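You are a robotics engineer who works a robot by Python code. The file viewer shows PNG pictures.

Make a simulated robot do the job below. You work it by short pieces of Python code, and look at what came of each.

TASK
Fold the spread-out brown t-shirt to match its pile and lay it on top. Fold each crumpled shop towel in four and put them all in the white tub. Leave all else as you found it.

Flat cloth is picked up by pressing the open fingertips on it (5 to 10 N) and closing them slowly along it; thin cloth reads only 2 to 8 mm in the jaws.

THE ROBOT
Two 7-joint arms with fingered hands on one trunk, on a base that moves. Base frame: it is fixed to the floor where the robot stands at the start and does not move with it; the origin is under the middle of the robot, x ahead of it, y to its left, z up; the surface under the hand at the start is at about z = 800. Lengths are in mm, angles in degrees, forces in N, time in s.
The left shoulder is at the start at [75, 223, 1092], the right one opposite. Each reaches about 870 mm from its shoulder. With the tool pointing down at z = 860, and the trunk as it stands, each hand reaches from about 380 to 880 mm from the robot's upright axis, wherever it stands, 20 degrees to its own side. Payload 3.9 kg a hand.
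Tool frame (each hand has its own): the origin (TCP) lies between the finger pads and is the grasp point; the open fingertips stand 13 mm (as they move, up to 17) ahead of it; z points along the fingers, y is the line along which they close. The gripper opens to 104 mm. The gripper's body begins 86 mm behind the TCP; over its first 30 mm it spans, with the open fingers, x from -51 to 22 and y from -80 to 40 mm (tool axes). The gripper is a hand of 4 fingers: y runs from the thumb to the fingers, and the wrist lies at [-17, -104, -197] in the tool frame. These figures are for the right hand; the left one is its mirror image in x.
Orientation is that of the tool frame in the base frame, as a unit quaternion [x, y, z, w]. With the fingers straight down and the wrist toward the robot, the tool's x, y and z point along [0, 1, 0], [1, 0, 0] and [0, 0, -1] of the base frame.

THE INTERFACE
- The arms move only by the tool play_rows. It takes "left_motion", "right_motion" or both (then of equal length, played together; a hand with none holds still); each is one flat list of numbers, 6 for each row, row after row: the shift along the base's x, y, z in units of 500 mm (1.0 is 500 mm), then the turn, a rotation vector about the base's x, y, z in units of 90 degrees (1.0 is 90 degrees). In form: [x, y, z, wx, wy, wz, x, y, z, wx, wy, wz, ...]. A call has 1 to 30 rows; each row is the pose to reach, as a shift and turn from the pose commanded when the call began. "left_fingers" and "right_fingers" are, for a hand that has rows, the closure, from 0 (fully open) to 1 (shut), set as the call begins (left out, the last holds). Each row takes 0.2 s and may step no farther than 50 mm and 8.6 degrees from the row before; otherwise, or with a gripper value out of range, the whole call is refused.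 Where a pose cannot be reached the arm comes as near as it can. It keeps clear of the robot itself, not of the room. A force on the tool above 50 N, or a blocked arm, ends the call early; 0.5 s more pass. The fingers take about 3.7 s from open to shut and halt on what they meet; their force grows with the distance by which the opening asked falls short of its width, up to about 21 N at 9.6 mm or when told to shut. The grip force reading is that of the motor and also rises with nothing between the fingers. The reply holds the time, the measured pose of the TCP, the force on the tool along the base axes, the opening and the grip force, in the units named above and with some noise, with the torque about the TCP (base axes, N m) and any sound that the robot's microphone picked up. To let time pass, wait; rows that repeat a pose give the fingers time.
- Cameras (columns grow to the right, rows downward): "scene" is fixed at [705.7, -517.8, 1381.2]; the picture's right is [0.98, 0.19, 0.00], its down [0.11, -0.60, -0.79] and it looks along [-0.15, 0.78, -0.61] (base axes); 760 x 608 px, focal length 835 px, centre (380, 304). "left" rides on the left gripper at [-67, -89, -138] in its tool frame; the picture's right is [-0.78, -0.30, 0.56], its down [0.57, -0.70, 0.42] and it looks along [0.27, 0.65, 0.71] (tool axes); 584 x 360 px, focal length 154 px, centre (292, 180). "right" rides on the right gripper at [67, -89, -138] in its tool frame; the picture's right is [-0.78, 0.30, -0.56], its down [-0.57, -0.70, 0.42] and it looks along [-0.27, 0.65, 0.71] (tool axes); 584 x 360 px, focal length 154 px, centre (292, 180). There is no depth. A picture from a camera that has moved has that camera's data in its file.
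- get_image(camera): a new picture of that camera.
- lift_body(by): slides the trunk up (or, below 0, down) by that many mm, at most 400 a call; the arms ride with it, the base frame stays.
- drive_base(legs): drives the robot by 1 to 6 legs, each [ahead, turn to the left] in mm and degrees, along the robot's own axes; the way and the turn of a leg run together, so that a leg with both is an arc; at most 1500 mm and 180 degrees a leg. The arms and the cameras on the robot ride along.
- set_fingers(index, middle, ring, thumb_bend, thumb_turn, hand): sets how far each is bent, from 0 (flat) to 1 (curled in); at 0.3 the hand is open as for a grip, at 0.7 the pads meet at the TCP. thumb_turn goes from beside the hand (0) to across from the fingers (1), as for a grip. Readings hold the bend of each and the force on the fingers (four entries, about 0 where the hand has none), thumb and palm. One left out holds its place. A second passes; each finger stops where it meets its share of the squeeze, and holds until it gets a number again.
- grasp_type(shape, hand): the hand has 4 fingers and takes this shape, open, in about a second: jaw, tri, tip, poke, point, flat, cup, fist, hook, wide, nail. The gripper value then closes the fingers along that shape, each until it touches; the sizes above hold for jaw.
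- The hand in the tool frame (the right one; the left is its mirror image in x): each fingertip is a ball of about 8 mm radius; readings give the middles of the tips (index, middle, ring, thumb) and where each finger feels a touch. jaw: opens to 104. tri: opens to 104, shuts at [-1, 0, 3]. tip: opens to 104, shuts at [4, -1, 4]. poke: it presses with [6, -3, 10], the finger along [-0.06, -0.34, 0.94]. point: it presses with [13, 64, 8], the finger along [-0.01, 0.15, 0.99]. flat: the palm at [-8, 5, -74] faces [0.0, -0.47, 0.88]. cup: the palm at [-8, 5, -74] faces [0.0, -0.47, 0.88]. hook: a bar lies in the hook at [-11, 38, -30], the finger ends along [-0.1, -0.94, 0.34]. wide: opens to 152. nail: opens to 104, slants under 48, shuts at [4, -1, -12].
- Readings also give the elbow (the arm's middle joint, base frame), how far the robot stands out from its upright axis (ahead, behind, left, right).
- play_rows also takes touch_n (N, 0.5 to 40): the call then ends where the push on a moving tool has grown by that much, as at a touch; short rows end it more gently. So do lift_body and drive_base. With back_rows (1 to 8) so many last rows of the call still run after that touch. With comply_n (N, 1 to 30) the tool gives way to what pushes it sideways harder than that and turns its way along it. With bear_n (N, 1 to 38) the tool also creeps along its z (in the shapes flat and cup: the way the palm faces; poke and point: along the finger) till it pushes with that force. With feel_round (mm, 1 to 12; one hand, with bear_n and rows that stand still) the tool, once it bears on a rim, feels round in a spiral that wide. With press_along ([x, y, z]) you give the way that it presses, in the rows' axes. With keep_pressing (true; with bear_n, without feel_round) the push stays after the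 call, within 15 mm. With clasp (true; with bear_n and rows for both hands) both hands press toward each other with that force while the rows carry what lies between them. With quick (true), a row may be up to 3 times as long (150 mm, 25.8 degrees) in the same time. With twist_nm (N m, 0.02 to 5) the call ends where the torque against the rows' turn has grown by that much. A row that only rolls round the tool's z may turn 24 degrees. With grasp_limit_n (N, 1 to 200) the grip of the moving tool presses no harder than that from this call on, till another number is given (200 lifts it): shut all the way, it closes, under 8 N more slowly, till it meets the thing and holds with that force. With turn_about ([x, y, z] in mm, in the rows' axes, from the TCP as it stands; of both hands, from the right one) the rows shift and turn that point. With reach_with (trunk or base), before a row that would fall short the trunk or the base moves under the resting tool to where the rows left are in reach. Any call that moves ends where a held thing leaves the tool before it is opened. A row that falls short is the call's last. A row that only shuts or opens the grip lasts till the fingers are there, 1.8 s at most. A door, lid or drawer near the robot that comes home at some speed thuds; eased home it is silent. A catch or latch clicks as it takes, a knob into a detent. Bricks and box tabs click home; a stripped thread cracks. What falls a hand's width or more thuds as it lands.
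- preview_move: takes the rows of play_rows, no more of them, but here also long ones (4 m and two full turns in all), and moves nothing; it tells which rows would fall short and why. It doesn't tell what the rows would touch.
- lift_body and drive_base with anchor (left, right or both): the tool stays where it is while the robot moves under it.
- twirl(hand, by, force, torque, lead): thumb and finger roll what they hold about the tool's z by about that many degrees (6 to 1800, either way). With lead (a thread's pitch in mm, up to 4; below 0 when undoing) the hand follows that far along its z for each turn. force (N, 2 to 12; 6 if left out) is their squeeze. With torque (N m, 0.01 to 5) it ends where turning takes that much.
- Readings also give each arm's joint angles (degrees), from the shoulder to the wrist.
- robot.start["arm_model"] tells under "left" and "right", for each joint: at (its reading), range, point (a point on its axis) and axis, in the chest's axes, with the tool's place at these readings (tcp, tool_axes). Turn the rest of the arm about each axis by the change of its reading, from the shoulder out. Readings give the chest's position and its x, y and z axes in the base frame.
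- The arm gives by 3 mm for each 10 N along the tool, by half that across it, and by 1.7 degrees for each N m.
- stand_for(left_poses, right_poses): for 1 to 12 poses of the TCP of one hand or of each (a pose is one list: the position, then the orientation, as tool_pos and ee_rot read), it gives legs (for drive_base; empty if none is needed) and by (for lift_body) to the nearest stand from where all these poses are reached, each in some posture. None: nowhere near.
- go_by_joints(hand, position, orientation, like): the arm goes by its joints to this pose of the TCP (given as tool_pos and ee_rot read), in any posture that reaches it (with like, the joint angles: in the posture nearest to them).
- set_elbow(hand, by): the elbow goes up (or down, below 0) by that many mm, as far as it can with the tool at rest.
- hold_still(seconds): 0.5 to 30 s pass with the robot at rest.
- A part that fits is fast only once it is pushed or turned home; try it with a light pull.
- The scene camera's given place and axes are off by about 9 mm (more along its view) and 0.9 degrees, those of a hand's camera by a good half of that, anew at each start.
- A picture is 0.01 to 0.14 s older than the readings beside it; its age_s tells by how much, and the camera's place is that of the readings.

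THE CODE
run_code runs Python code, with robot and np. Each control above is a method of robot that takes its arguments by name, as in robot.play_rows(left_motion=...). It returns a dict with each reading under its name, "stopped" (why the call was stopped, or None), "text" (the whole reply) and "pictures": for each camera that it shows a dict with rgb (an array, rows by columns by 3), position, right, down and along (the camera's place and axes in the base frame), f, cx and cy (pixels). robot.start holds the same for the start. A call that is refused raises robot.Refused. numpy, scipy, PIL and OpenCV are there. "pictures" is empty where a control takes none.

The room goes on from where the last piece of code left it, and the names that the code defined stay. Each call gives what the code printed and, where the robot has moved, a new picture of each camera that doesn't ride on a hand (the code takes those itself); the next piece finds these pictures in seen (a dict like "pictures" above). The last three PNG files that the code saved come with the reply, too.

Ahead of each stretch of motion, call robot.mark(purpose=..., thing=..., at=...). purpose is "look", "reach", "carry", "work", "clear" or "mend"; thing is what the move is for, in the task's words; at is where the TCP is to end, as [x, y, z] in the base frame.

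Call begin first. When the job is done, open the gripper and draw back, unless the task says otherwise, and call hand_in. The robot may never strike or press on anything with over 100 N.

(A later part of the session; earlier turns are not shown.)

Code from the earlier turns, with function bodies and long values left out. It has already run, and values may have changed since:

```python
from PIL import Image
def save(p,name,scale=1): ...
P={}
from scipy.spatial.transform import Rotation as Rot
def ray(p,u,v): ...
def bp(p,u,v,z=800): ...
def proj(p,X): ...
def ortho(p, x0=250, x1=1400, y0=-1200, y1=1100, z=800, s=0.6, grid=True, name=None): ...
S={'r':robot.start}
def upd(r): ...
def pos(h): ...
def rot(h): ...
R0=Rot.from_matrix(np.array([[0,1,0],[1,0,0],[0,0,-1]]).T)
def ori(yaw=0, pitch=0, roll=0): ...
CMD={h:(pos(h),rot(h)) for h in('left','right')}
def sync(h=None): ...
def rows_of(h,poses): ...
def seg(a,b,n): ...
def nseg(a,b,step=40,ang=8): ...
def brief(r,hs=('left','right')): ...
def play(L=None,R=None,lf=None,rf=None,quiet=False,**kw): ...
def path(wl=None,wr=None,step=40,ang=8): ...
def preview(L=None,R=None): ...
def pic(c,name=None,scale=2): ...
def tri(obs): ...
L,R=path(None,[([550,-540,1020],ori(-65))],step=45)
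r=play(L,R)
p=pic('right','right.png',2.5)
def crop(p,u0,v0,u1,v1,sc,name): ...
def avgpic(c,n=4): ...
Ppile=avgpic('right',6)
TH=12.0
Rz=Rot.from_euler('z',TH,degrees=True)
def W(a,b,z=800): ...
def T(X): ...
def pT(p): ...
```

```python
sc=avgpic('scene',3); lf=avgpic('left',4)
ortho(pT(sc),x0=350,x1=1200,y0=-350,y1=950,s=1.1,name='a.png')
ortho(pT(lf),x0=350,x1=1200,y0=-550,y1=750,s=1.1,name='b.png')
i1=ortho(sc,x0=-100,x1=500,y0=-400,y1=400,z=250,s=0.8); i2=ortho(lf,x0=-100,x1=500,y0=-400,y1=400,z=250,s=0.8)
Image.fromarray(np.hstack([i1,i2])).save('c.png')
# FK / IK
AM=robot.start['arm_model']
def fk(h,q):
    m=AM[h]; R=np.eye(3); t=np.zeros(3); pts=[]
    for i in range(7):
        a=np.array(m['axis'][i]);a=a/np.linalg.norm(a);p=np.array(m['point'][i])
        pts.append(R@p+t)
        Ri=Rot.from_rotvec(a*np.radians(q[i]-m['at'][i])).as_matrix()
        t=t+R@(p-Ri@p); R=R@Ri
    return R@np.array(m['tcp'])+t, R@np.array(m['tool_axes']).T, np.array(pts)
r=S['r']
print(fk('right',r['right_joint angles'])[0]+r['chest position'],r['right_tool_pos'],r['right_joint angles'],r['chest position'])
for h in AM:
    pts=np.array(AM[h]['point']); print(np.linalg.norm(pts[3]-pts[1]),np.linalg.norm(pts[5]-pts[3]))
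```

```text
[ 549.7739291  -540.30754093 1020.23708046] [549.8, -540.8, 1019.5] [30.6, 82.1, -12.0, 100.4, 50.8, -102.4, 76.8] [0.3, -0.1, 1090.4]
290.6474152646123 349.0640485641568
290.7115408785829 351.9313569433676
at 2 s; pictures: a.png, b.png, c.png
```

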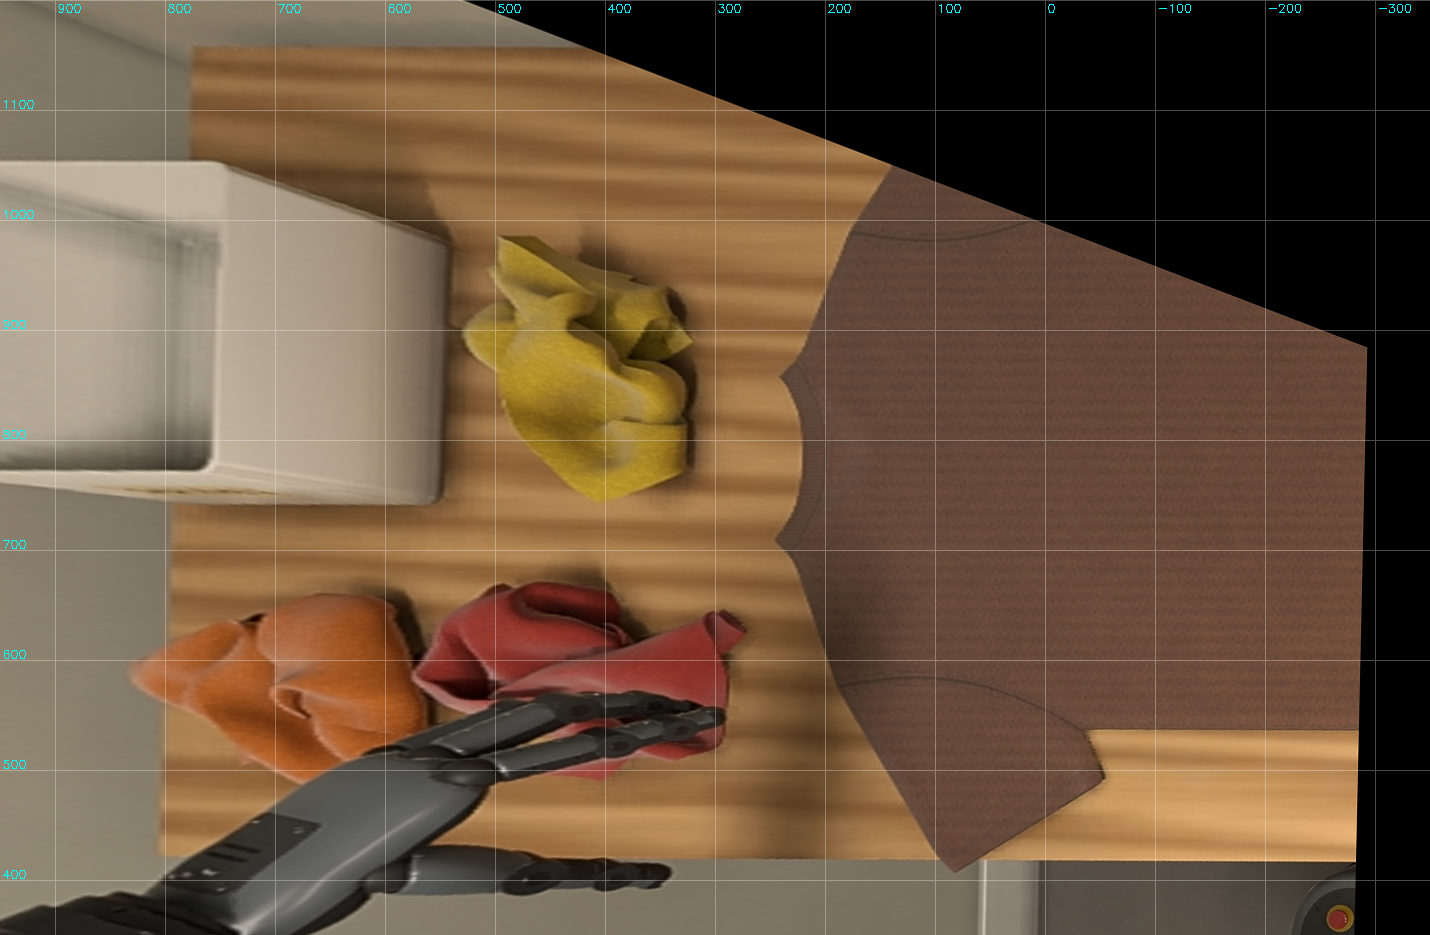

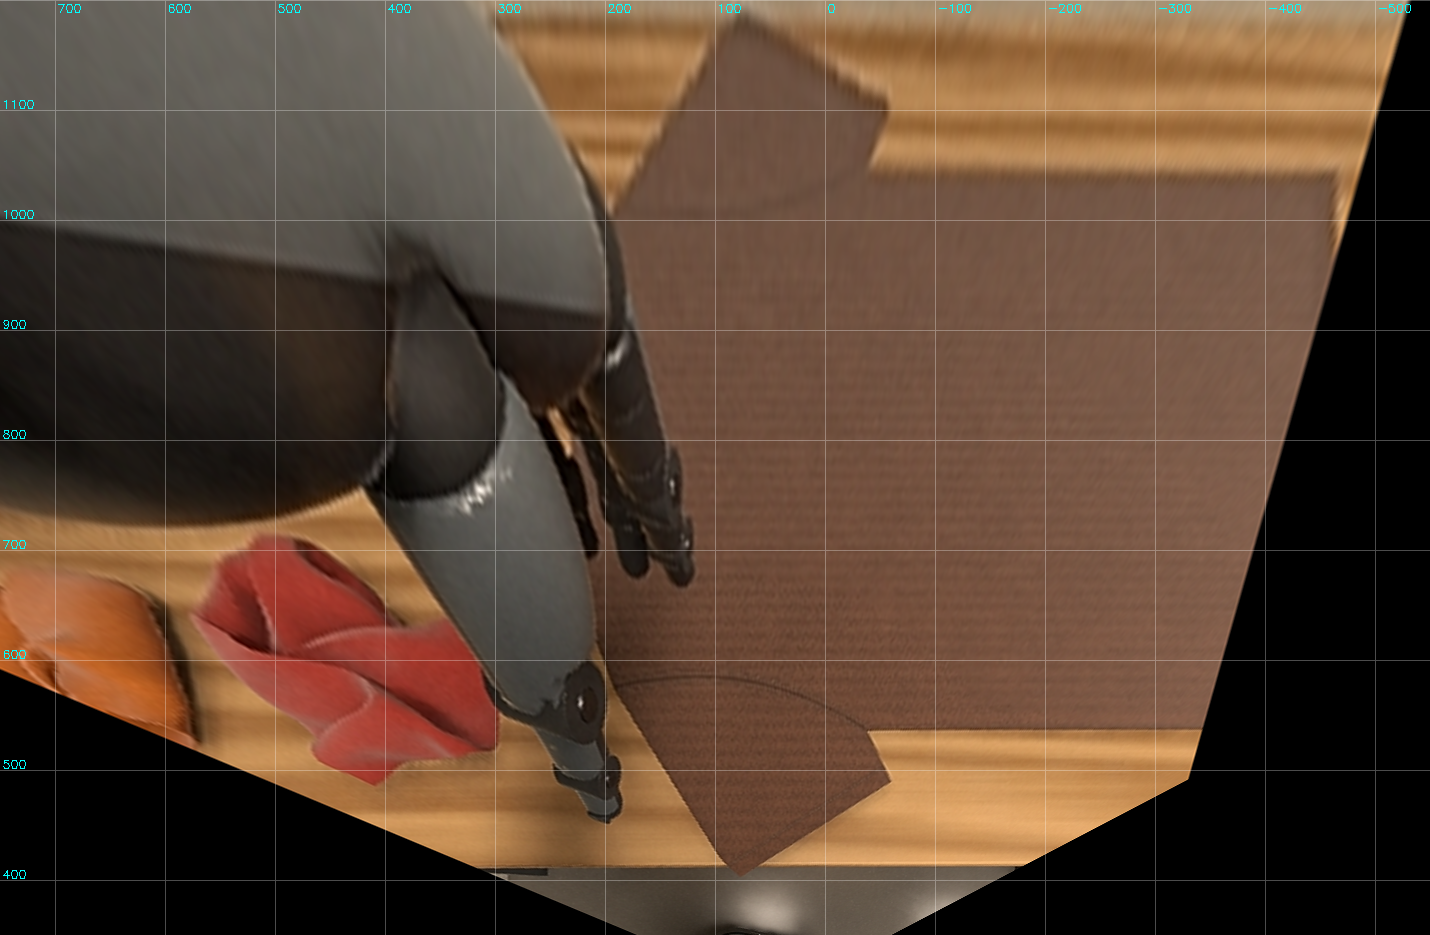

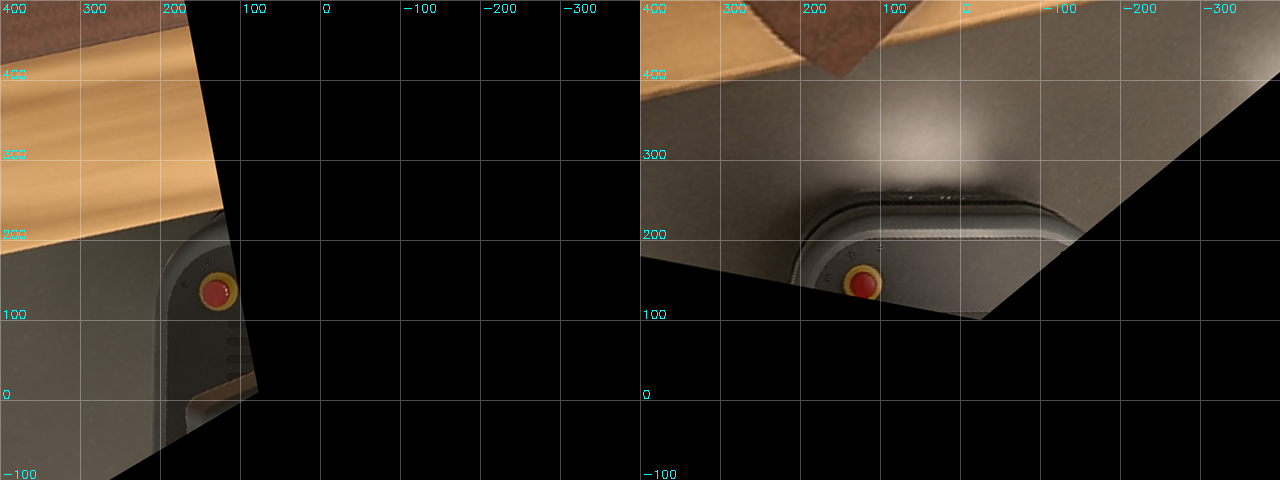

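```python
from scipy.optimize import least_squares
def _rod(a,t):
    K=np.array([[0,-a[2],a[1]],[a[2],0,-a[0]],[-a[1],a[0],0]]); return np.eye(3)+np.sin(t)*K+(1-np.cos(t))*K@K
_M={h:(np.array(AM[h]['axis'])/np.linalg.norm(AM[h]['axis'],axis=1)[:,None],np.array(AM[h]['point']),np.array(AM[h]['at']),np.array(AM[h]['range']),np.array(AM[h]['tcp']),np.array(AM[h]['tool_axes']).T) for h in AM}
def fkj(h,q):
    A,Pn,at,rg,tcp,TA=_M[h]; R=np.eye(3);t=np.zeros(3);pts=[];ax=[]
    for i in range(7):
        pts.append(R@Pn[i]+t); ax.append(R@A[i])
        Ri=_rod(A[i],np.radians(q[i]-at[i])); t=t+R@(Pn[i]-Ri@Pn[i]); R=R@Ri
    return R@tcp+t,R@TA,np.array(pts),np.array(ax)
def ik(h,p,Rm,q0=None,marg=3,it=60):
    A,Pn,at,rg,tcp,TA=_M[h]; lo=rg[:,0]+marg;hi=rg[:,1]-marg
    q=np.clip(np.array(q0 if q0 is not None else [30,45,-10,110,45,-90,45],float),lo,hi)
    for k in range(it):
        x,R,pts,ax=fkj(h,q)
        e=np.r_[p-x,200*Rot.from_matrix(Rm@R.T).as_rotvec()]
        if np.linalg.norm(e)<0.5: break
        J=np.vstack([np.cross(ax,x-pts).T,200*ax.T])
        fr=np.ones(7)
        for _ in range(3):
            Jf=J*fr; dq=np.degrees(Jf.T@np.linalg.solve(Jf@Jf.T+100*np.eye(6),e))
            bad=((q<=lo+1e-6)&(dq<0))|((q>=hi-1e-6)&(dq>0))
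            if not bad.any(): break
            fr[bad]=0
        m=np.abs(dq).max(); 
        if m>20: dq*=20/m
        q=np.clip(q+dq,lo,hi)
    return q,np.linalg.norm(e),pts
SEEDS=[[30,45,-10,110,45,-90,45],[20,25,-10,120,15,-100,20],[40,90,-20,100,70,-80,90],[60,20,20,50,0,-60,0],[0,60,-50,120,80,-80,0],[30,30,30,100,-20,-90,60]]
def reach(h,pt,Rt,base=(0,0,-12),zc=1092,marg=3,full=False):
    # pt,Rt in bench frame; base=(a,b,heading) in bench frame
    B=Rot.from_euler('z',base[2],degrees=True)
    p=B.inv().apply(np.array(pt,float)-[base[0],base[1],zc]); Rm=(B.inv()*Rt).as_matrix()
    best=None
    for s in SEEDS:
        q,e,pts=ik(h,p,Rm,s,marg)
        if best is None or e<best[1]: best=(q,e,B.apply(pts)+[base[0],base[1],zc])
        if e<1: break
    return best if full else best[1]<1
for zc in(1092,1170,1250):
  for yaw in (-30,0,30):
    s=''.join('#' if reach('left',(a,71,812),ori(yaw),zc=zc) else '.' for a in range(200,1000,25))
    s2=''.join('#' if reach('right',(a,-435,812),ori(-yaw),zc=zc) else '.' for a in range(200,1000,25))
    f=lambda s:(200+25*s.find('#'),200+25*s.rfind('#'))
    print(zc,yaw,s,f(s),s2,f(s2))
```

```text
1092 -30 ..........#################..... (450, 850) #####################........... (200, 700)
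1092 0 ........###################..... (400, 850) ..####################.......... (250, 725)
1092 30 ....######################...... (300, 825) .....##################......... (325, 750)
1170 -30 ........##################...... (400, 825) ####################............ (200, 675)
1170 0 .....#####################...... (325, 825) .#####################.......... (225, 725)
1170 30 ##########################...... (200, 825) ######################.......... (200, 725)
1250 -30 #########################....... (200, 800) ###################............. (200, 650)
1250 0 #########################....... (200, 800) ####################............ (200, 675)
1250 30 #########################....... (200, 800) #####################........... (200, 700)
at 2 s; pictures: none, as the robot has not moved
```

```python
from scipy.interpolate import PchipInterpolator
def PT(a,b,z,yaw=0,pitch=0,roll=0): return (W(a,b,z),Rz*ori(yaw,pitch,roll))
def tpos(h): return np.round(T(pos(h)),1)
def flow(wl=None,wr=None,step=42,ang=7.8,ease=True):
    # one smooth path through the waypoints for one or both hands
    hs=[(h,[CMD[h]]+list(w)) for h,w in(('left',wl),('right',wr)) if w]
    n=len(hs[0][1])
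    d=[max(max(np.linalg.norm(np.asarray(w[i+1][0])-w[i][0])/step,np.degrees((w[i+1][1]*w[i][1].inv()).magnitude())/ang,0.05) for h,w in hs) for i in range(n-1)]
    s=np.r_[0,np.cumsum(d)]; ss=np.linspace(0,s[-1],400); dense={}
    for h,w in hs:
        pp=PchipInterpolator(s,np.array([x[0] for x in w]))(ss)
        rs=[]
        for t in ss:
            i=min(np.searchsorted(s,t,side='right')-1,n-2); f=(t-s[i])/(s[i+1]-s[i])
            rs.append(Rot.from_rotvec((w[i+1][1]*w[i][1].inv()).as_rotvec()*f)*w[i][1])
        dense[h]=(pp,Rot.concatenate(rs))
    c=np.max([np.maximum(np.linalg.norm(np.diff(pp,axis=0),axis=1)/step,np.degrees((rs[1:]*rs[:-1].inv()).magnitude())/ang) for pp,rs in dense.values()],0)
    c=np.r_[0,np.cumsum(c+1e-9)]
    m=int(np.ceil(c[-1]+(1.0 if ease and c[-1]>2 else 0))); wts=np.ones(m)
    if ease and c[-1]>2: wts[0]=wts[-1]=0.5
    tg=np.cumsum(wts)/wts.sum()*c[-1]; fi=np.interp(tg,c,np.arange(400))
    out={}
    for h,(pp,rs) in dense.items():
        o=[]
        for f in fi:
            i=min(int(f),398); g=f-i
            o.append((pp[i]*(1-g)+pp[i+1]*g,Rot.from_rotvec((rs[i+1]*rs[i].inv()).as_rotvec()*g)*rs[i]))
        out[h]=o
    return out.get('left'),out.get('right')
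def brief(r,hs=('left','right')):
    s=f"t={r.get('clock')} stopped={r.get('stopped')}"
    for h in hs:
        s+=f"\n  {h}: T={tpos(h)} F={r[h+'_ft_force']} w={r[h+'_gripper_width']} gf={r[h+'_grip_force']} ff={r[h+'_finger forces']} elbowT={np.round(T(r[h+'_elbow']))}"
    print(s)
def mark(purpose,thing,p): robot.mark(purpose=purpose,thing=thing,at=[float(x) for x in (p[0] if isinstance(p,tuple) else p)])
gl=PT(452,72,812,31); gr=PT(563,-434,812,0)
mark('reach','brown t-shirt',gl)
r=upd(robot.lift_body(by=80)); sync(); brief(r)
L,R=flow([PT(452,72,860,31)],[PT(563,-434,860,0)])
preview(L,R)
r=play(L,R,lf=0.64,rf=0.64)
print(r['left_fingertips'],r['right_fingertips'],r['left_joint angles'],r['right_joint angles'],r['chest position'])
pl=avgpic('left',2);pr=avgpic('right',2)
save(pl,'a.png',2);save(pr,'b.png',2)
```

```text
t=3.8 stopped=None
  left: T=[ 494.4  130.8 1002.3] F=[0.0, 0.2, 0.5] w=103.7 gf=0.1 ff=[0.0, 0.0, 0.0, 0.0, 0.0, 0.1] elbowT=[228. 276. 913.]
  right: T=[ 426.  -643.1 1099.3] F=[0.1, 0.8, -1.3] w=103.7 gf=0.0 ff=[0.0, 0.0, 0.1, 0.0, 0.0, 0.0] elbowT=[  62. -523. 1162.]
every row is in reach
left fingertips at the last pose, as now bent (base frame): [[478.0, 196.0, 858.0], [463.0, 214.0, 857.0], [447.0, 231.0, 861.0], [383.0, 124.0, 860.0]]
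right fingertips at the last pose, as now bent (base frame): [[695.0, -283.0, 858.0], [701.0, -305.0, 857.0], [706.0, -329.0, 861.0], [581.0, -319.0, 859.0]]
t=6.5 stopped=None
  left: T=[451.2  72.6 860.7] F=[-0.1, 0.1, 0.5] w=37.6 gf=0.0 ff=[0.1, 0.1, 0.1, 0.1, 0.0, 0.1] elbowT=[141. 243. 885.]
  right: T=[ 562.4 -433.2  859.8] F=[0.3, -0.5, 0.2] w=37.6 gf=0.0 ff=[0.0, 0.0, 0.0, 0.0, 0.0, 0.0] elbowT=[ 107. -487. 1051.]
[[-9.0, 25.0, 4.4], [10.9, 25.7, 3.9], [32.7, 27.6, 0.2], [0.8, -27.6, 2.4]] [[8.6, 25.7, 4.0], [-11.6, 26.2, 3.8], [-31.3, 26.7, 0.5], [-0.4, -27.8, 1.3]] [-1.2, 12.3, -37.4, 127.6, -29.4, -110.4, 68.7] [27.8, 60.1, -33.5, 99.3, 50.1, -55.4, 24.9] [0.1, -0.0, 1171.7]
at 6 s; pictures: scene, a.png, b.png
```

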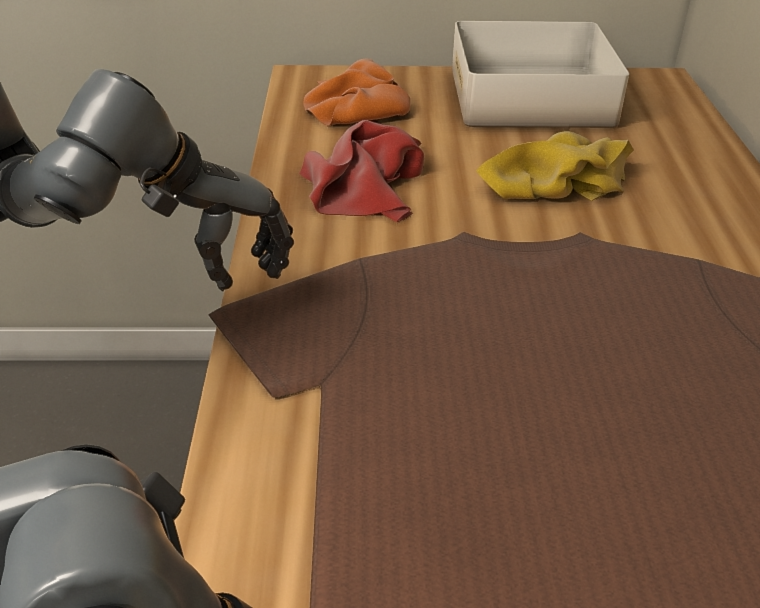

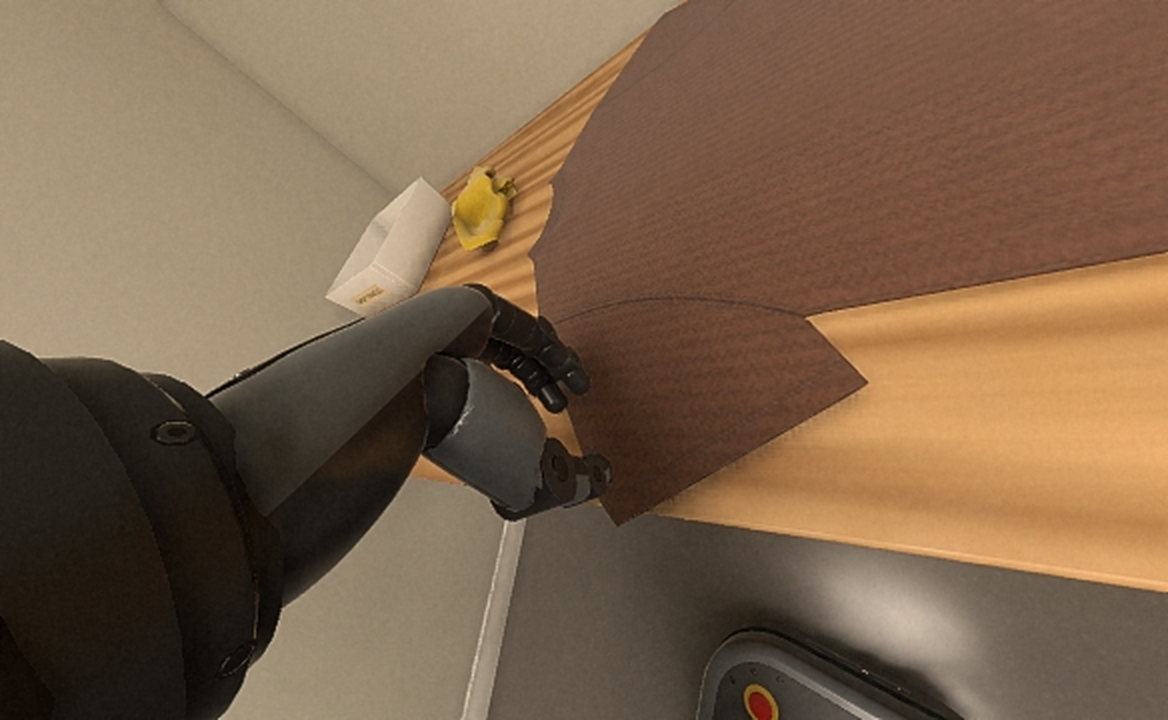

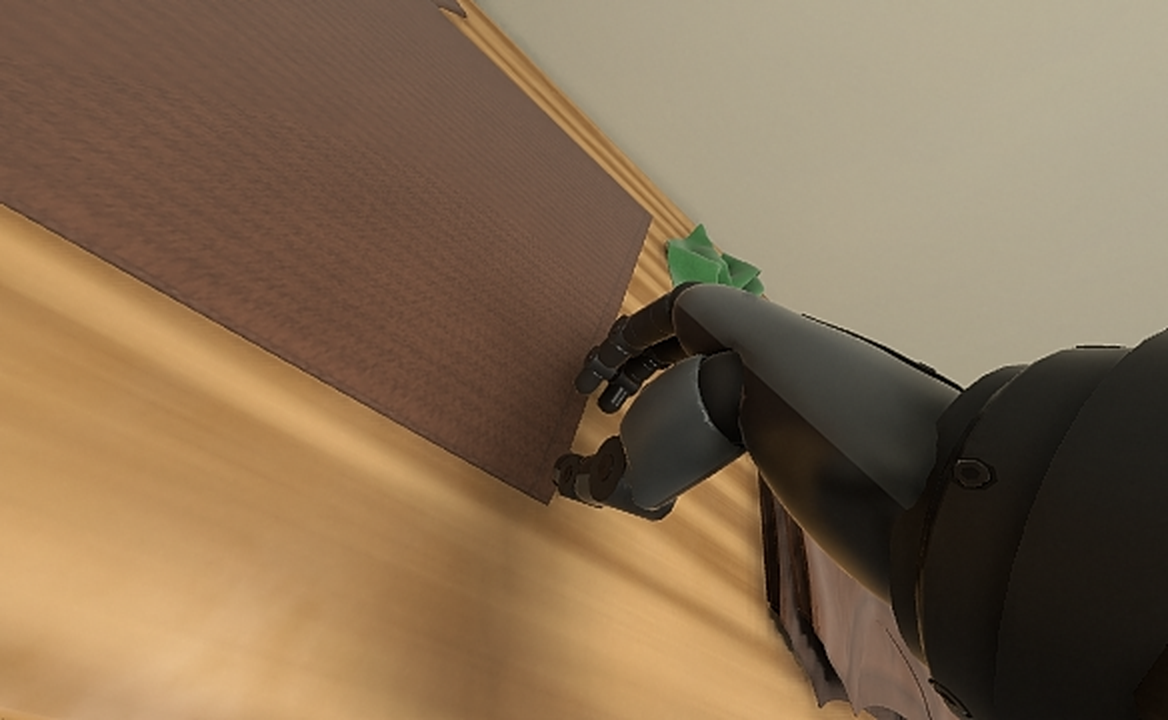

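```python
def bT(p,u,v,z=801,sc=1): return np.round(T(bp(p,(u+.5)/sc-.5,(v+.5)/sc-.5,z)),1)
for n,(u,v) in dict(tip=(618,527),cuff=(868,382),pit=(807,318),neck1=(529,255),neck2=(551,185)).items(): print(n,bT(pl,u,v,sc=2))
for n,(u,v) in dict(hem=(549,504),edge=(0,205),farhem=(652,216)).items(): print(n,bT(pr,u,v,sc=2))
print('pile near corner',tri([(Ppile,90+722/6,50+810/6),(pr,767/2,607/2)]),T(tri([(Ppile,90+722/6,50+810/6),(pr,767/2,607/2)])[0]))
crop(pr,370,230,480,360,8,'a.png')
crop(pl,150,70,290,170,8,'b.png')
```

```text
tip [399.3  76.  801. ]
cuff [486.5 -59.7 801. ]
pit [530.5 -39.8 801. ]
neck1 [705.3 250.7 801. ]
neck2 [849.1 247.1 801. ]
hem [ 531.8 -454.4  801. ]
edge [ 529.3 -178.2  801. ]
farhem [1004.2 -450.1  801. ]
pile near corner (array([ 679.00577128, -558.97078471,  800.45591025]), [array([0.8, 0.7]), array([-0. , -1.7])]) [ 547.95130509 -687.92916993  800.45591025]
at 6 s; pictures: a.png, b.png
```

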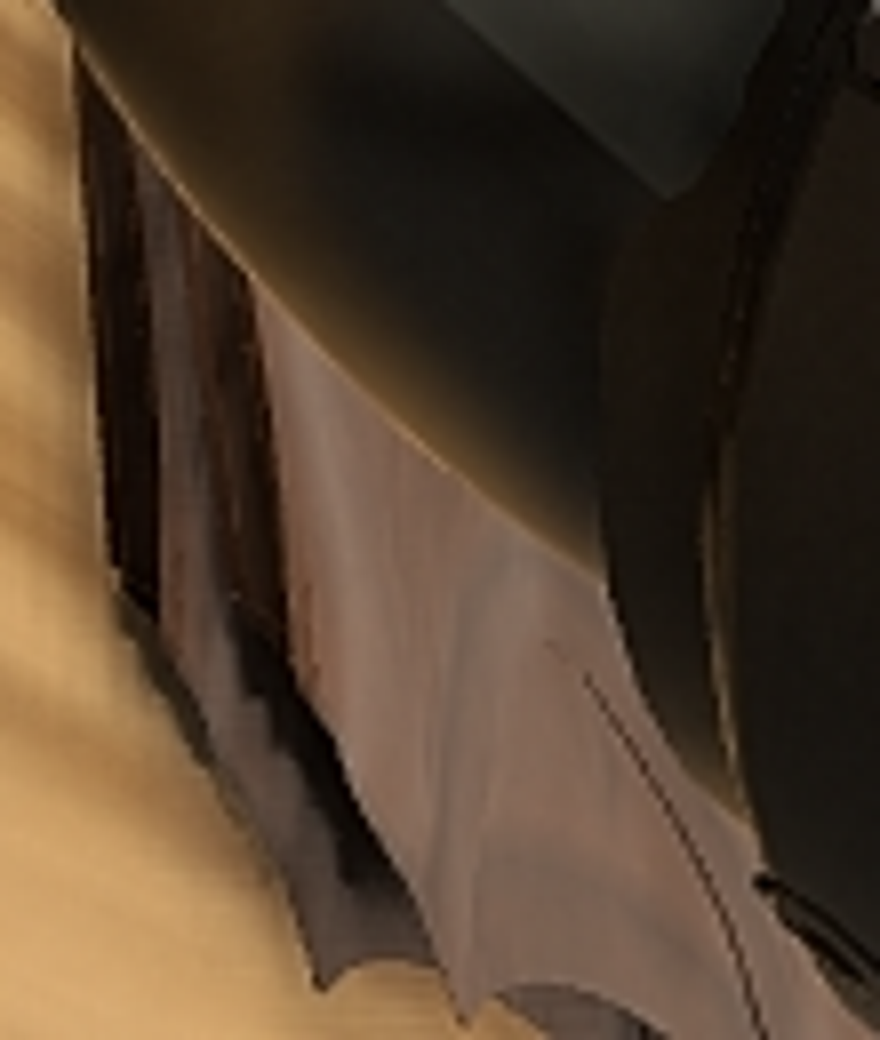

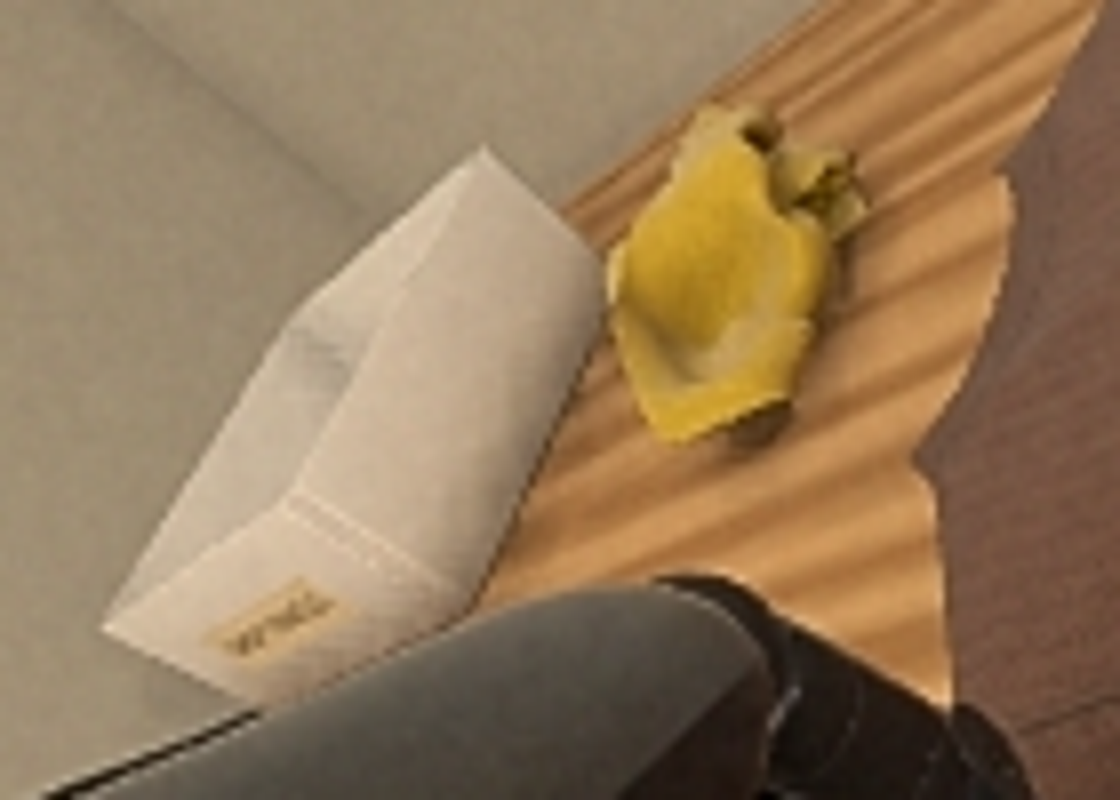

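```python
for o in [[(Ppile,90+775/6,50+780/6),(pr,370+300/8,230+700/8)],[(Ppile,90+965/6,50+772/6),(pr,370+463/8,230+1025/8)],[(Ppile,90+932/6,50+818/6),(pr,370+320/8,230+990/8)]]:
    X,e=tri(o); print(T(X),e)
gl=PT(447,70,817,31,2); gr=PT(563,-427,817,0,2)
mark('reach','brown t-shirt',gl)
L,R=flow([gl],[gr],step=20)
r=play(L,R,touch_n=None) if False else play(L,R)
r=play([CMD['left']]*4,[CMD['right']]*4,bear_n=6)
print(r['text'])
```

```text
[ 537.20930557 -695.39259372  833.31698245] [array([1.4, 1.3]), array([-0.2, -3. ])]
[ 499.76074012 -762.16049387  821.11738582] [array([0.4, 0.4]), array([-0.2, -1.2])]
[ 496.25192232 -746.25921085  802.90402984] [array([0.2, 0.2]), array([-0.1, -0.6])]
t=7.7 stopped=None
  left: T=[446.3  71.1 817.3] F=[-0.1, -0.1, 0.5] w=37.6 gf=0.2 ff=[0.0, 0.0, 0.1, 0.0, 0.0, 0.1] elbowT=[120. 261. 887.]
  right: T=[ 562.  -426.3  817.3] F=[0.2, 0.0, 0.2] w=37.6 gf=0.1 ff=[0.0, 0.0, 0.0, 0.0, 0.0, 0.0] elbowT=[ 102. -478. 1034.]
t=9.0 stopped=None
  left: T=[445.9  70.5 813.9] F=[0.1, 0.3, 8.5] w=36.3 gf=0.0 ff=[0.0, 0.0, 0.0, 0.1, 0.1, 0.1] elbowT=[119. 261. 887.]
  right: T=[ 562.4 -426.2  810. ] F=[0.0, 0.2, 3.5] w=38.1 gf=0.0 ff=[0.1, 0.0, 0.0, 0.0, 0.0, 0.0] elbowT=[ 102. -477. 1030.]
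clock: 9.0
left_tool_pos: [421.5, 161.7, 813.9]
left_ee_rot: [0.398, 0.917, 0.013, 0.008]
left_ft_force: [0.1, 0.3, 8.5]
left_mean force: [-0.04, 0.13, 3.99]
left_wrist_torque: [-0.18, 0.21, 0.0]
left_gripper_width: 36.3
left_grip_force: 0.0
left_shape: jaw
left_bend: [0.56, 0.56, 0.55, 0.56, 1.0]
left_finger forces: [0.0, 0.0, 0.0, 0.1, 0.1, 0.1]
left_fingertips: [[-9.0, 25.0, 4.4], [10.9, 25.7, 3.9], [32.7, 27.6, 0.2], [-0.1, -25.1, 3.5]]
left_joint angles: [-5.7, 15.1, -40.4, 123.3, -31.3, -102.3, 75.2]
left_elbow: [62.0, 280.0, 886.9]
right_tool_pos: [638.7, -300.0, 810.0]
right_ee_rot: [0.629, 0.777, 0.015, 0.012]
right_ft_force: [0.0, 0.2, 3.5]
right_mean force: [0.09, -0.04, 1.17]
right_wrist_torque: [-0.07, 0.08, 0.0]
right_gripper_width: 38.1
right_grip_force: 0.0
right_shape: jaw
right_bend: [0.56, 0.56, 0.55, 0.55, 1.0]
right_finger forces: [0.1, 0.0, 0.0, 0.0, 0.0, 0.0]
right_fingertips: [[8.6, 25.7, 4.0], [-11.6, 26.2, 3.8], [-31.3, 26.7, 0.5], [-0.4, -27.8, 1.3]]
right_joint angles: [25.0, 56.6, -36.7, 95.9, 43.9, -48.5, 26.4]
right_elbow: [198.9, -445.0, 1030.0]
left joints allow a turn about the tool's z of: [310.0, -30.0]
right joints allow a turn about the tool's z of: [150.0, -90.0]
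trunk travel left (down, up): [-625.0, 315.0]
robot x, y, heading: [-1.0, 2.2, -0.0]
stands out: [710.0, 240.0, 350.0, 520.0]
chest position: [-1.1, -0.2, 1171.8]
chest axes: [[1.0, 0.0, 0.001], [0.0, 1.0, 0.0001], [-0.001, -0.0001, 1.0]]
at 9 s; pictures: scene
```

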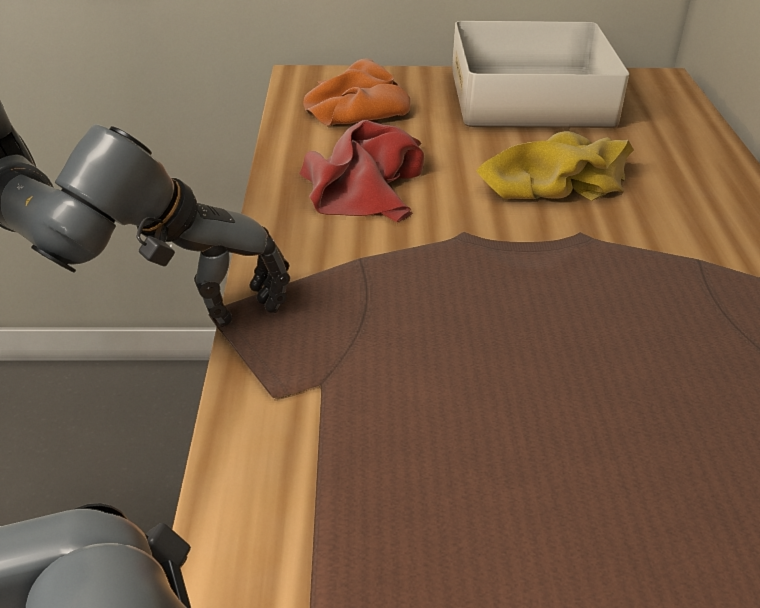

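```python
def cop(h):
    r=S['r'];F=np.array(r[h+'_ft_force']);t=np.array(r[h+'_wrist_torque'])*1000
    if F[2]<1: return None
    v=np.array([-t[1]/F[2],t[0]/F[2],0]); return np.round(rot(h).inv().apply(v)[:2],0)
L=seg(CMD['left'],PT(447,70,812,31,-2),2); R=seg(CMD['right'],PT(563,-427,809,0,-2),2)
r=play(L+[L[-1]]*2,R+[R[-1]]*2,bear_n=7)
print(cop('left'),cop('right'),r['left_fingertips'],r['right_fingertips'])
crop(avgpic('left',2),230,130,370,280,5,'a.png');crop(avgpic('right',2),214,130,354,280,5,'b.png')
```

```text
t=10.3 stopped=None
  left: T=[447.1  71.  813.4] F=[-0.4, 1.3, 6.8] w=35.6 gf=0.0 ff=[0.1, 0.0, 0.0, 0.1, 0.1, 0.1] elbowT=[122. 255. 886.]
  right: T=[ 563.7 -426.4  809.9] F=[-0.5, 0.9, 7.4] w=36.2 gf=0.1 ff=[0.0, 0.0, 0.0, 0.0, 0.0, 0.0] elbowT=[ 116. -475. 1034.]
[-6.  6.] [-4. 20.] [[-9.0, 25.0, 4.4], [10.9, 27.1, 4.6], [32.7, 27.6, 0.2], [0.1, -28.0, 2.8]] [[8.6, 25.7, 4.0], [-11.6, 26.2, 3.8], [-31.3, 26.7, 0.5], [0.3, -28.1, 3.6]]
at 10 s; pictures: scene, a.png, b.png
```

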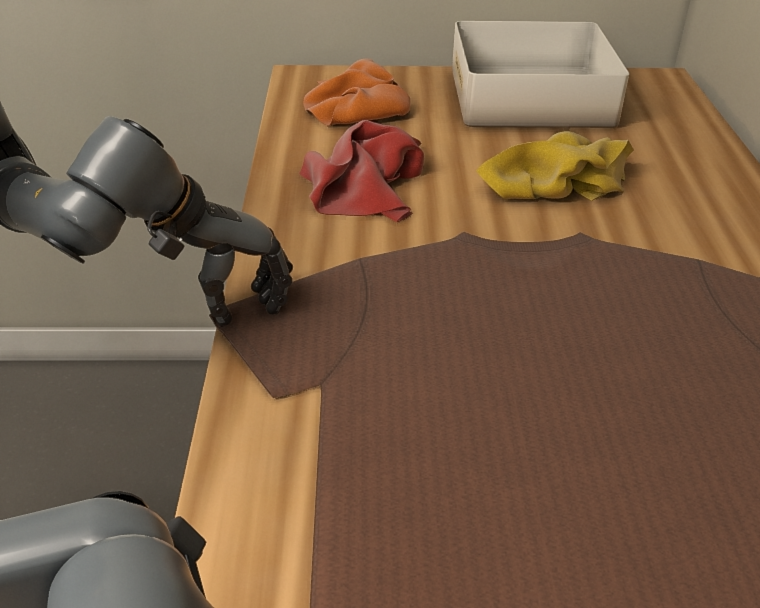

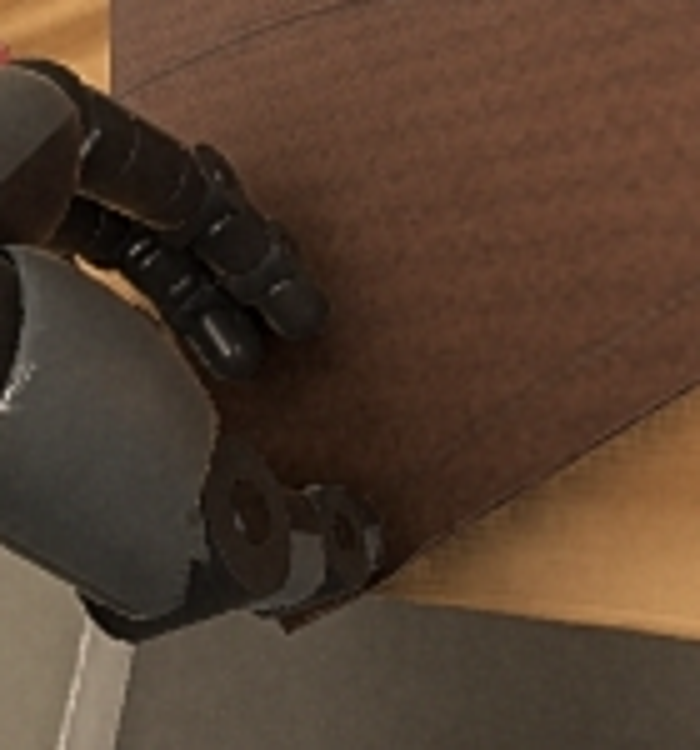

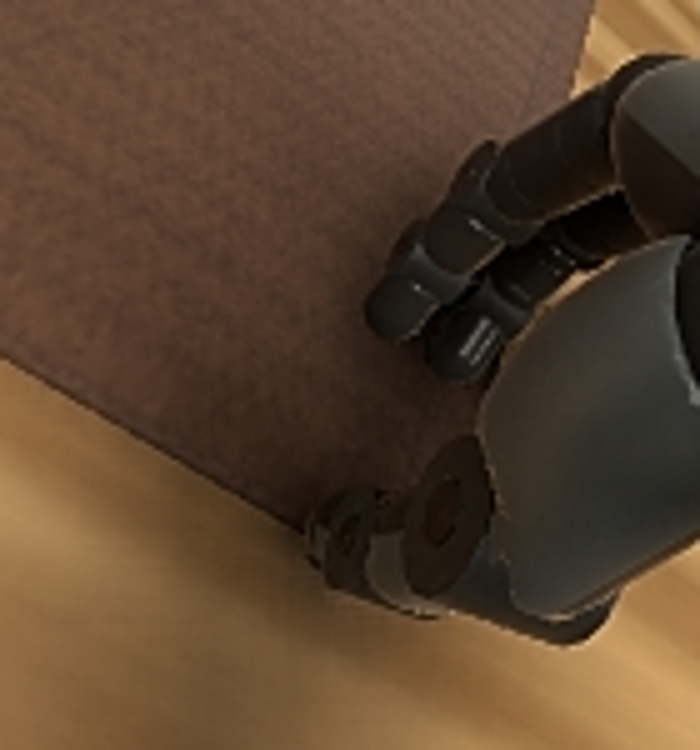

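```python
mark('work','brown t-shirt',PT(447,70,835))
r=play([CMD['left']]*8,[CMD['right']]*8,lf=1,rf=1,bear_n=7)
print(cop('left'),cop('right'),r['left_fingertips'],r['right_fingertips'])
L,R=flow([PT(444,70,835,31,-2)],[PT(560,-427,832,0,-2)],step=12)
r=play(L,R)
crop(avgpic('left',2),200,100,450,320,4,'a.png');crop(avgpic('right',2),134,100,384,320,4,'b.png')
```

```text
t=12.6 stopped=None
  left: T=[448.1  70.2 813.4] F=[0.0, -0.9, 5.9] w=0.0 gf=20.8 ff=[0.0, 0.0, 0.0, 0.1, 0.0, 0.1] elbowT=[122. 254. 886.]
  right: T=[ 563.6 -426.6  810.1] F=[0.3, 0.5, 6.8] w=0.0 gf=21.0 ff=[0.1, 0.1, 0.1, 0.1, 0.0, 0.0] elbowT=[ 116. -474. 1035.]
[ -2. -11.] [ 7. -3.] [[-7.3, 2.5, 4.0], [11.2, 2.8, 3.8], [28.5, -0.5, 2.3], [0.2, -10.2, 3.0]] [[6.5, 5.5, 4.8], [-11.4, 4.0, 4.3], [-29.1, 0.9, -0.4], [-0.7, -7.9, 4.3]]
t=13.6 stopped=None
  left: T=[444.3  70.5 831.7] F=[-0.3, 0.3, 0.0] w=0.0 gf=21.2 ff=[0.0, 0.0, 0.0, 0.0, 0.1, 0.0] elbowT=[127. 249. 885.]
  right: T=[ 560.5 -426.9  827.9] F=[0.6, 0.2, 0.3] w=0.0 gf=20.9 ff=[0.0, 0.1, 0.0, 0.1, 0.0, 0.0] elbowT=[ 115. -480. 1043.]
at 15 s; pictures: scene, a.png, b.png
```

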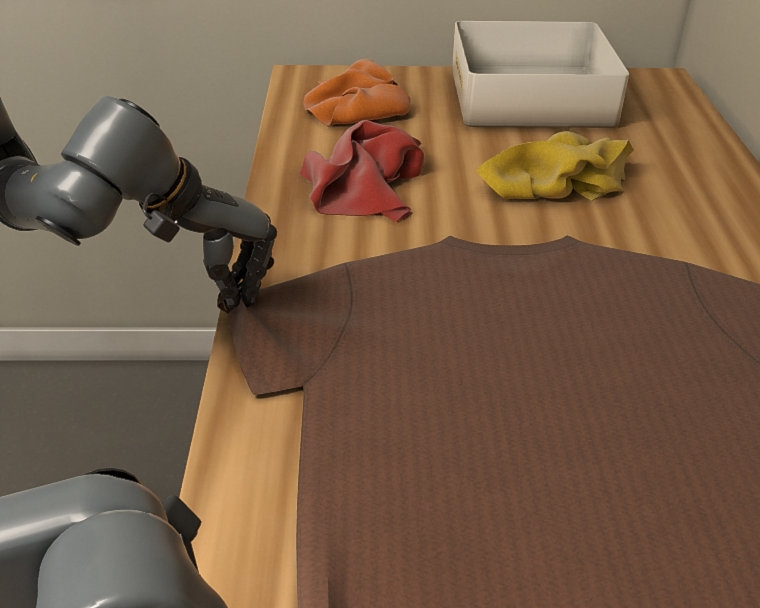

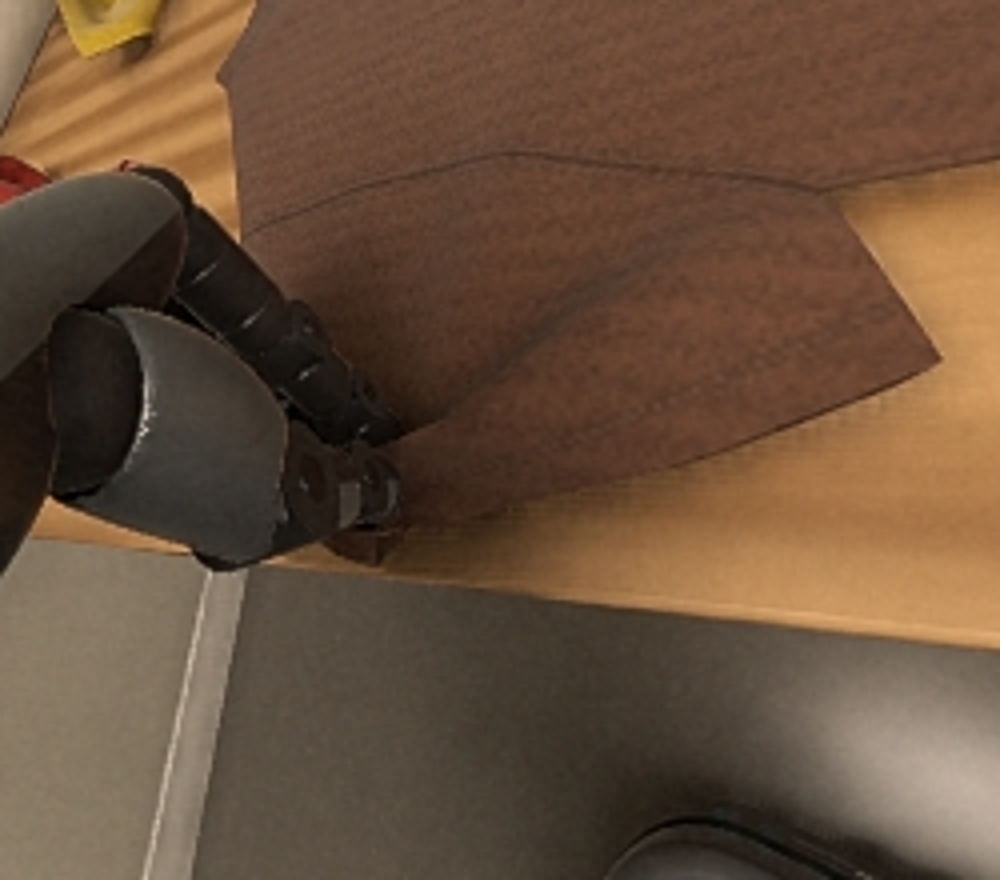

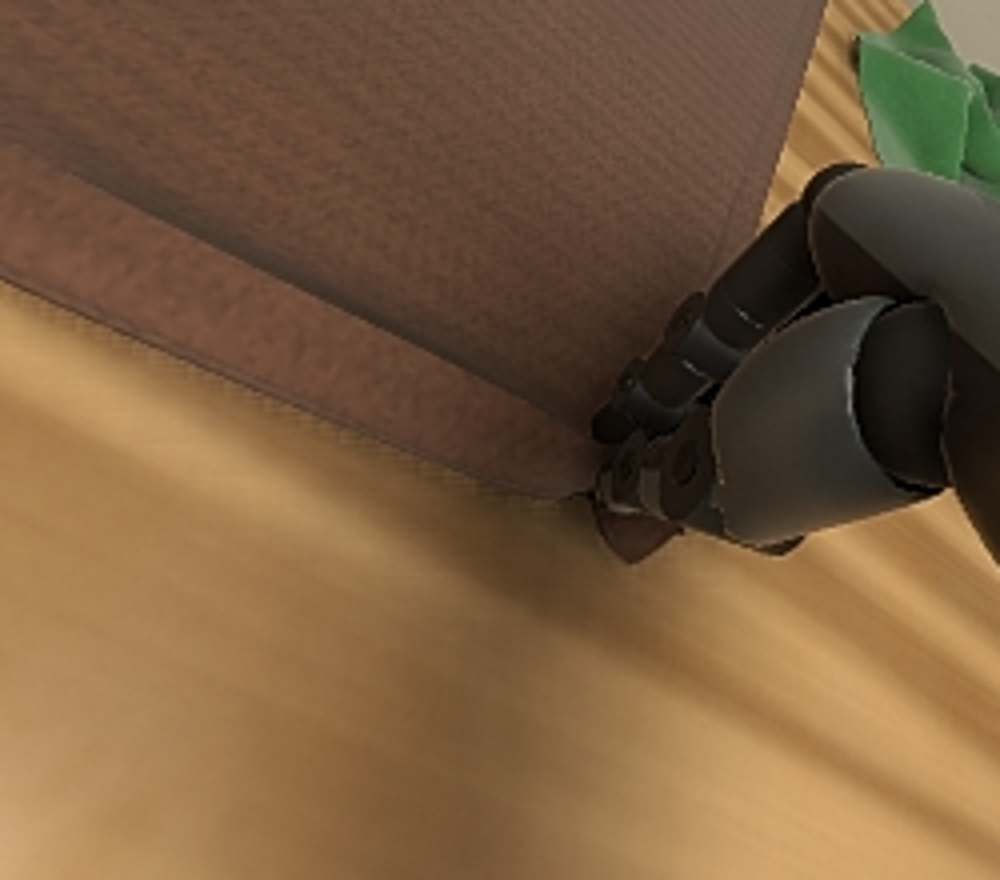

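```python
brief(S['r']); print([ (h,T(CMD[h][0])) for h in CMD])
sc=avgpic('scene',2)
ortho(pT(sc),x0=350,x1=1100,y0=-350,y1=400,s=1.3,name='a.png')
L,R=flow([PT(290,70,830,31,-2)],[PT(406,-427,827,0,-2)],step=20)
preview(L,R)
```

```text
t=13.6 stopped=None
  left: T=[444.3  70.5 831.7] F=[-0.3, 0.3, 0.0] w=0.0 gf=21.2 ff=[0.0, 0.0, 0.0, 0.0, 0.1, 0.0] elbowT=[127. 249. 885.]
  right: T=[ 560.5 -426.9  827.9] F=[0.6, 0.2, 0.3] w=0.0 gf=20.9 ff=[0.0, 0.1, 0.0, 0.1, 0.0, 0.0] elbowT=[ 115. -480. 1043.]
[('left', array([444.,  70., 835.])), ('right', array([ 560., -427.,  832.]))]
left hand would fall short: row 7, 8, 9 (row 7: the arm would meet the robot's body; short by 7.0 mm and 0.0 degrees; another posture of the arm reaches the last pose; with reach_with the robot looks for a place from which the rows are in reach)
left fingertips at the last pose, as now bent (base frame): [[275.0, 125.0, 823.0], [263.0, 139.0, 823.0], [249.0, 150.0, 826.0], [261.0, 122.0, 823.0]]
right fingertips at the last pose, as now bent (base frame): [[489.0, -326.0, 817.0], [493.0, -343.0, 818.0], [493.0, -362.0, 822.0], [478.0, -336.0, 819.0]]
at 17 s; pictures: scene, a.png
```

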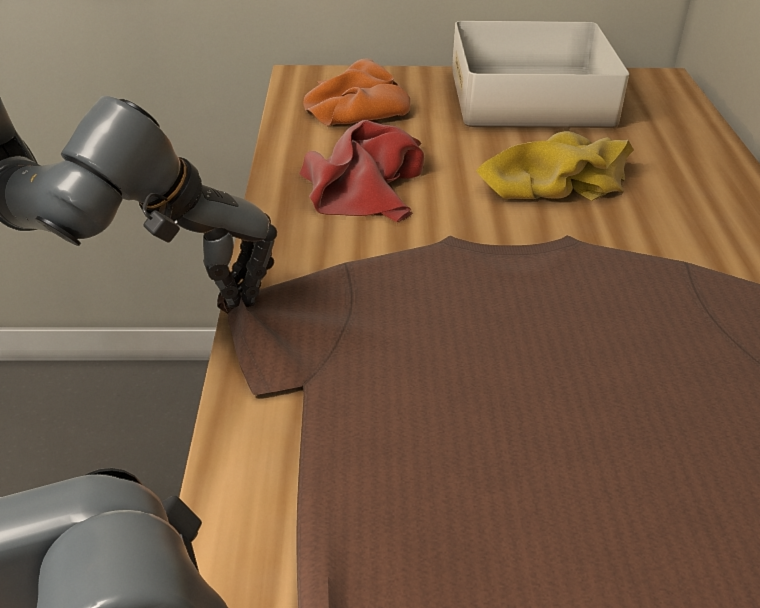

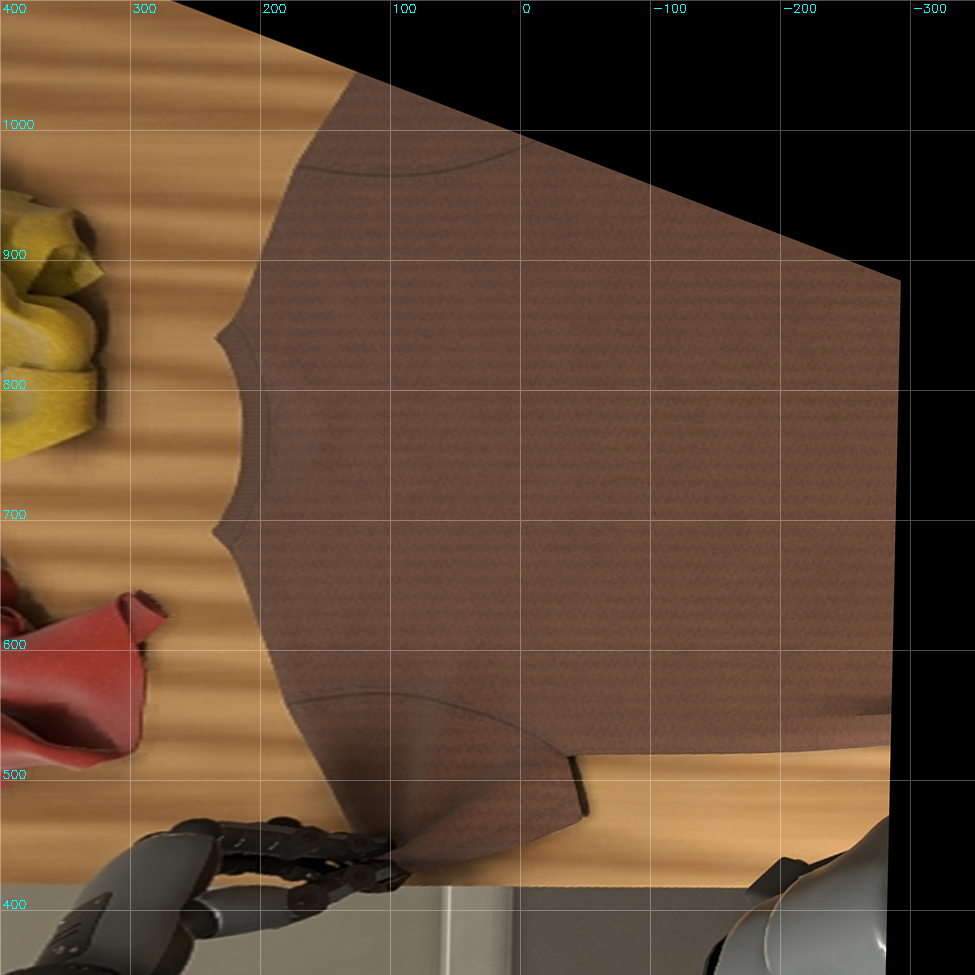

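```python
def pv(L=None,R=None):
    a={}
    if L: a['left_motion']=rows_of('left',L)
    if R: a['right_motion']=rows_of('right',R)
    t=robot.preview_move(**a)['text']
    t='\n'.join(l for l in t.split('\n') if 'fingertips' not in l); print(t); return 'every row' in t
for d,yaw in[(150,15),(135,20),(120,31),(120,20)]:
    L,R=flow([PT(444-d,70,832,yaw,-2)],[PT(560-d,-427,829,0,-2)],step=20); print(d,yaw); pv(L,R)
```

```text
150 15
left hand would fall short: row 7, 8, 9 (row 7: the arm would meet the robot's body; short by 19.0 mm and 2.0 degrees; the last pose is in reach with the trunk moved by 50.0 mm; with reach_with the robot looks for a place from which the rows are in reach)
135 20
left hand would fall short: row 7, 8 (row 7: the arm would meet the robot's body; short by 19.0 mm and 2.0 degrees; the last pose is in reach with the trunk moved by 50.0 mm; with reach_with the robot looks for a place from which the rows are in reach)
120 31
every row is in reach
120 20
left hand would fall short: row 7, 8 (row 7: the arm would meet the robot's body; short by 9.0 mm and 1.0 degrees; the last pose is in reach with the trunk moved by 50.0 mm; with reach_with the robot looks for a place from which the rows are in reach)
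at 17 s; pictures: scene
```

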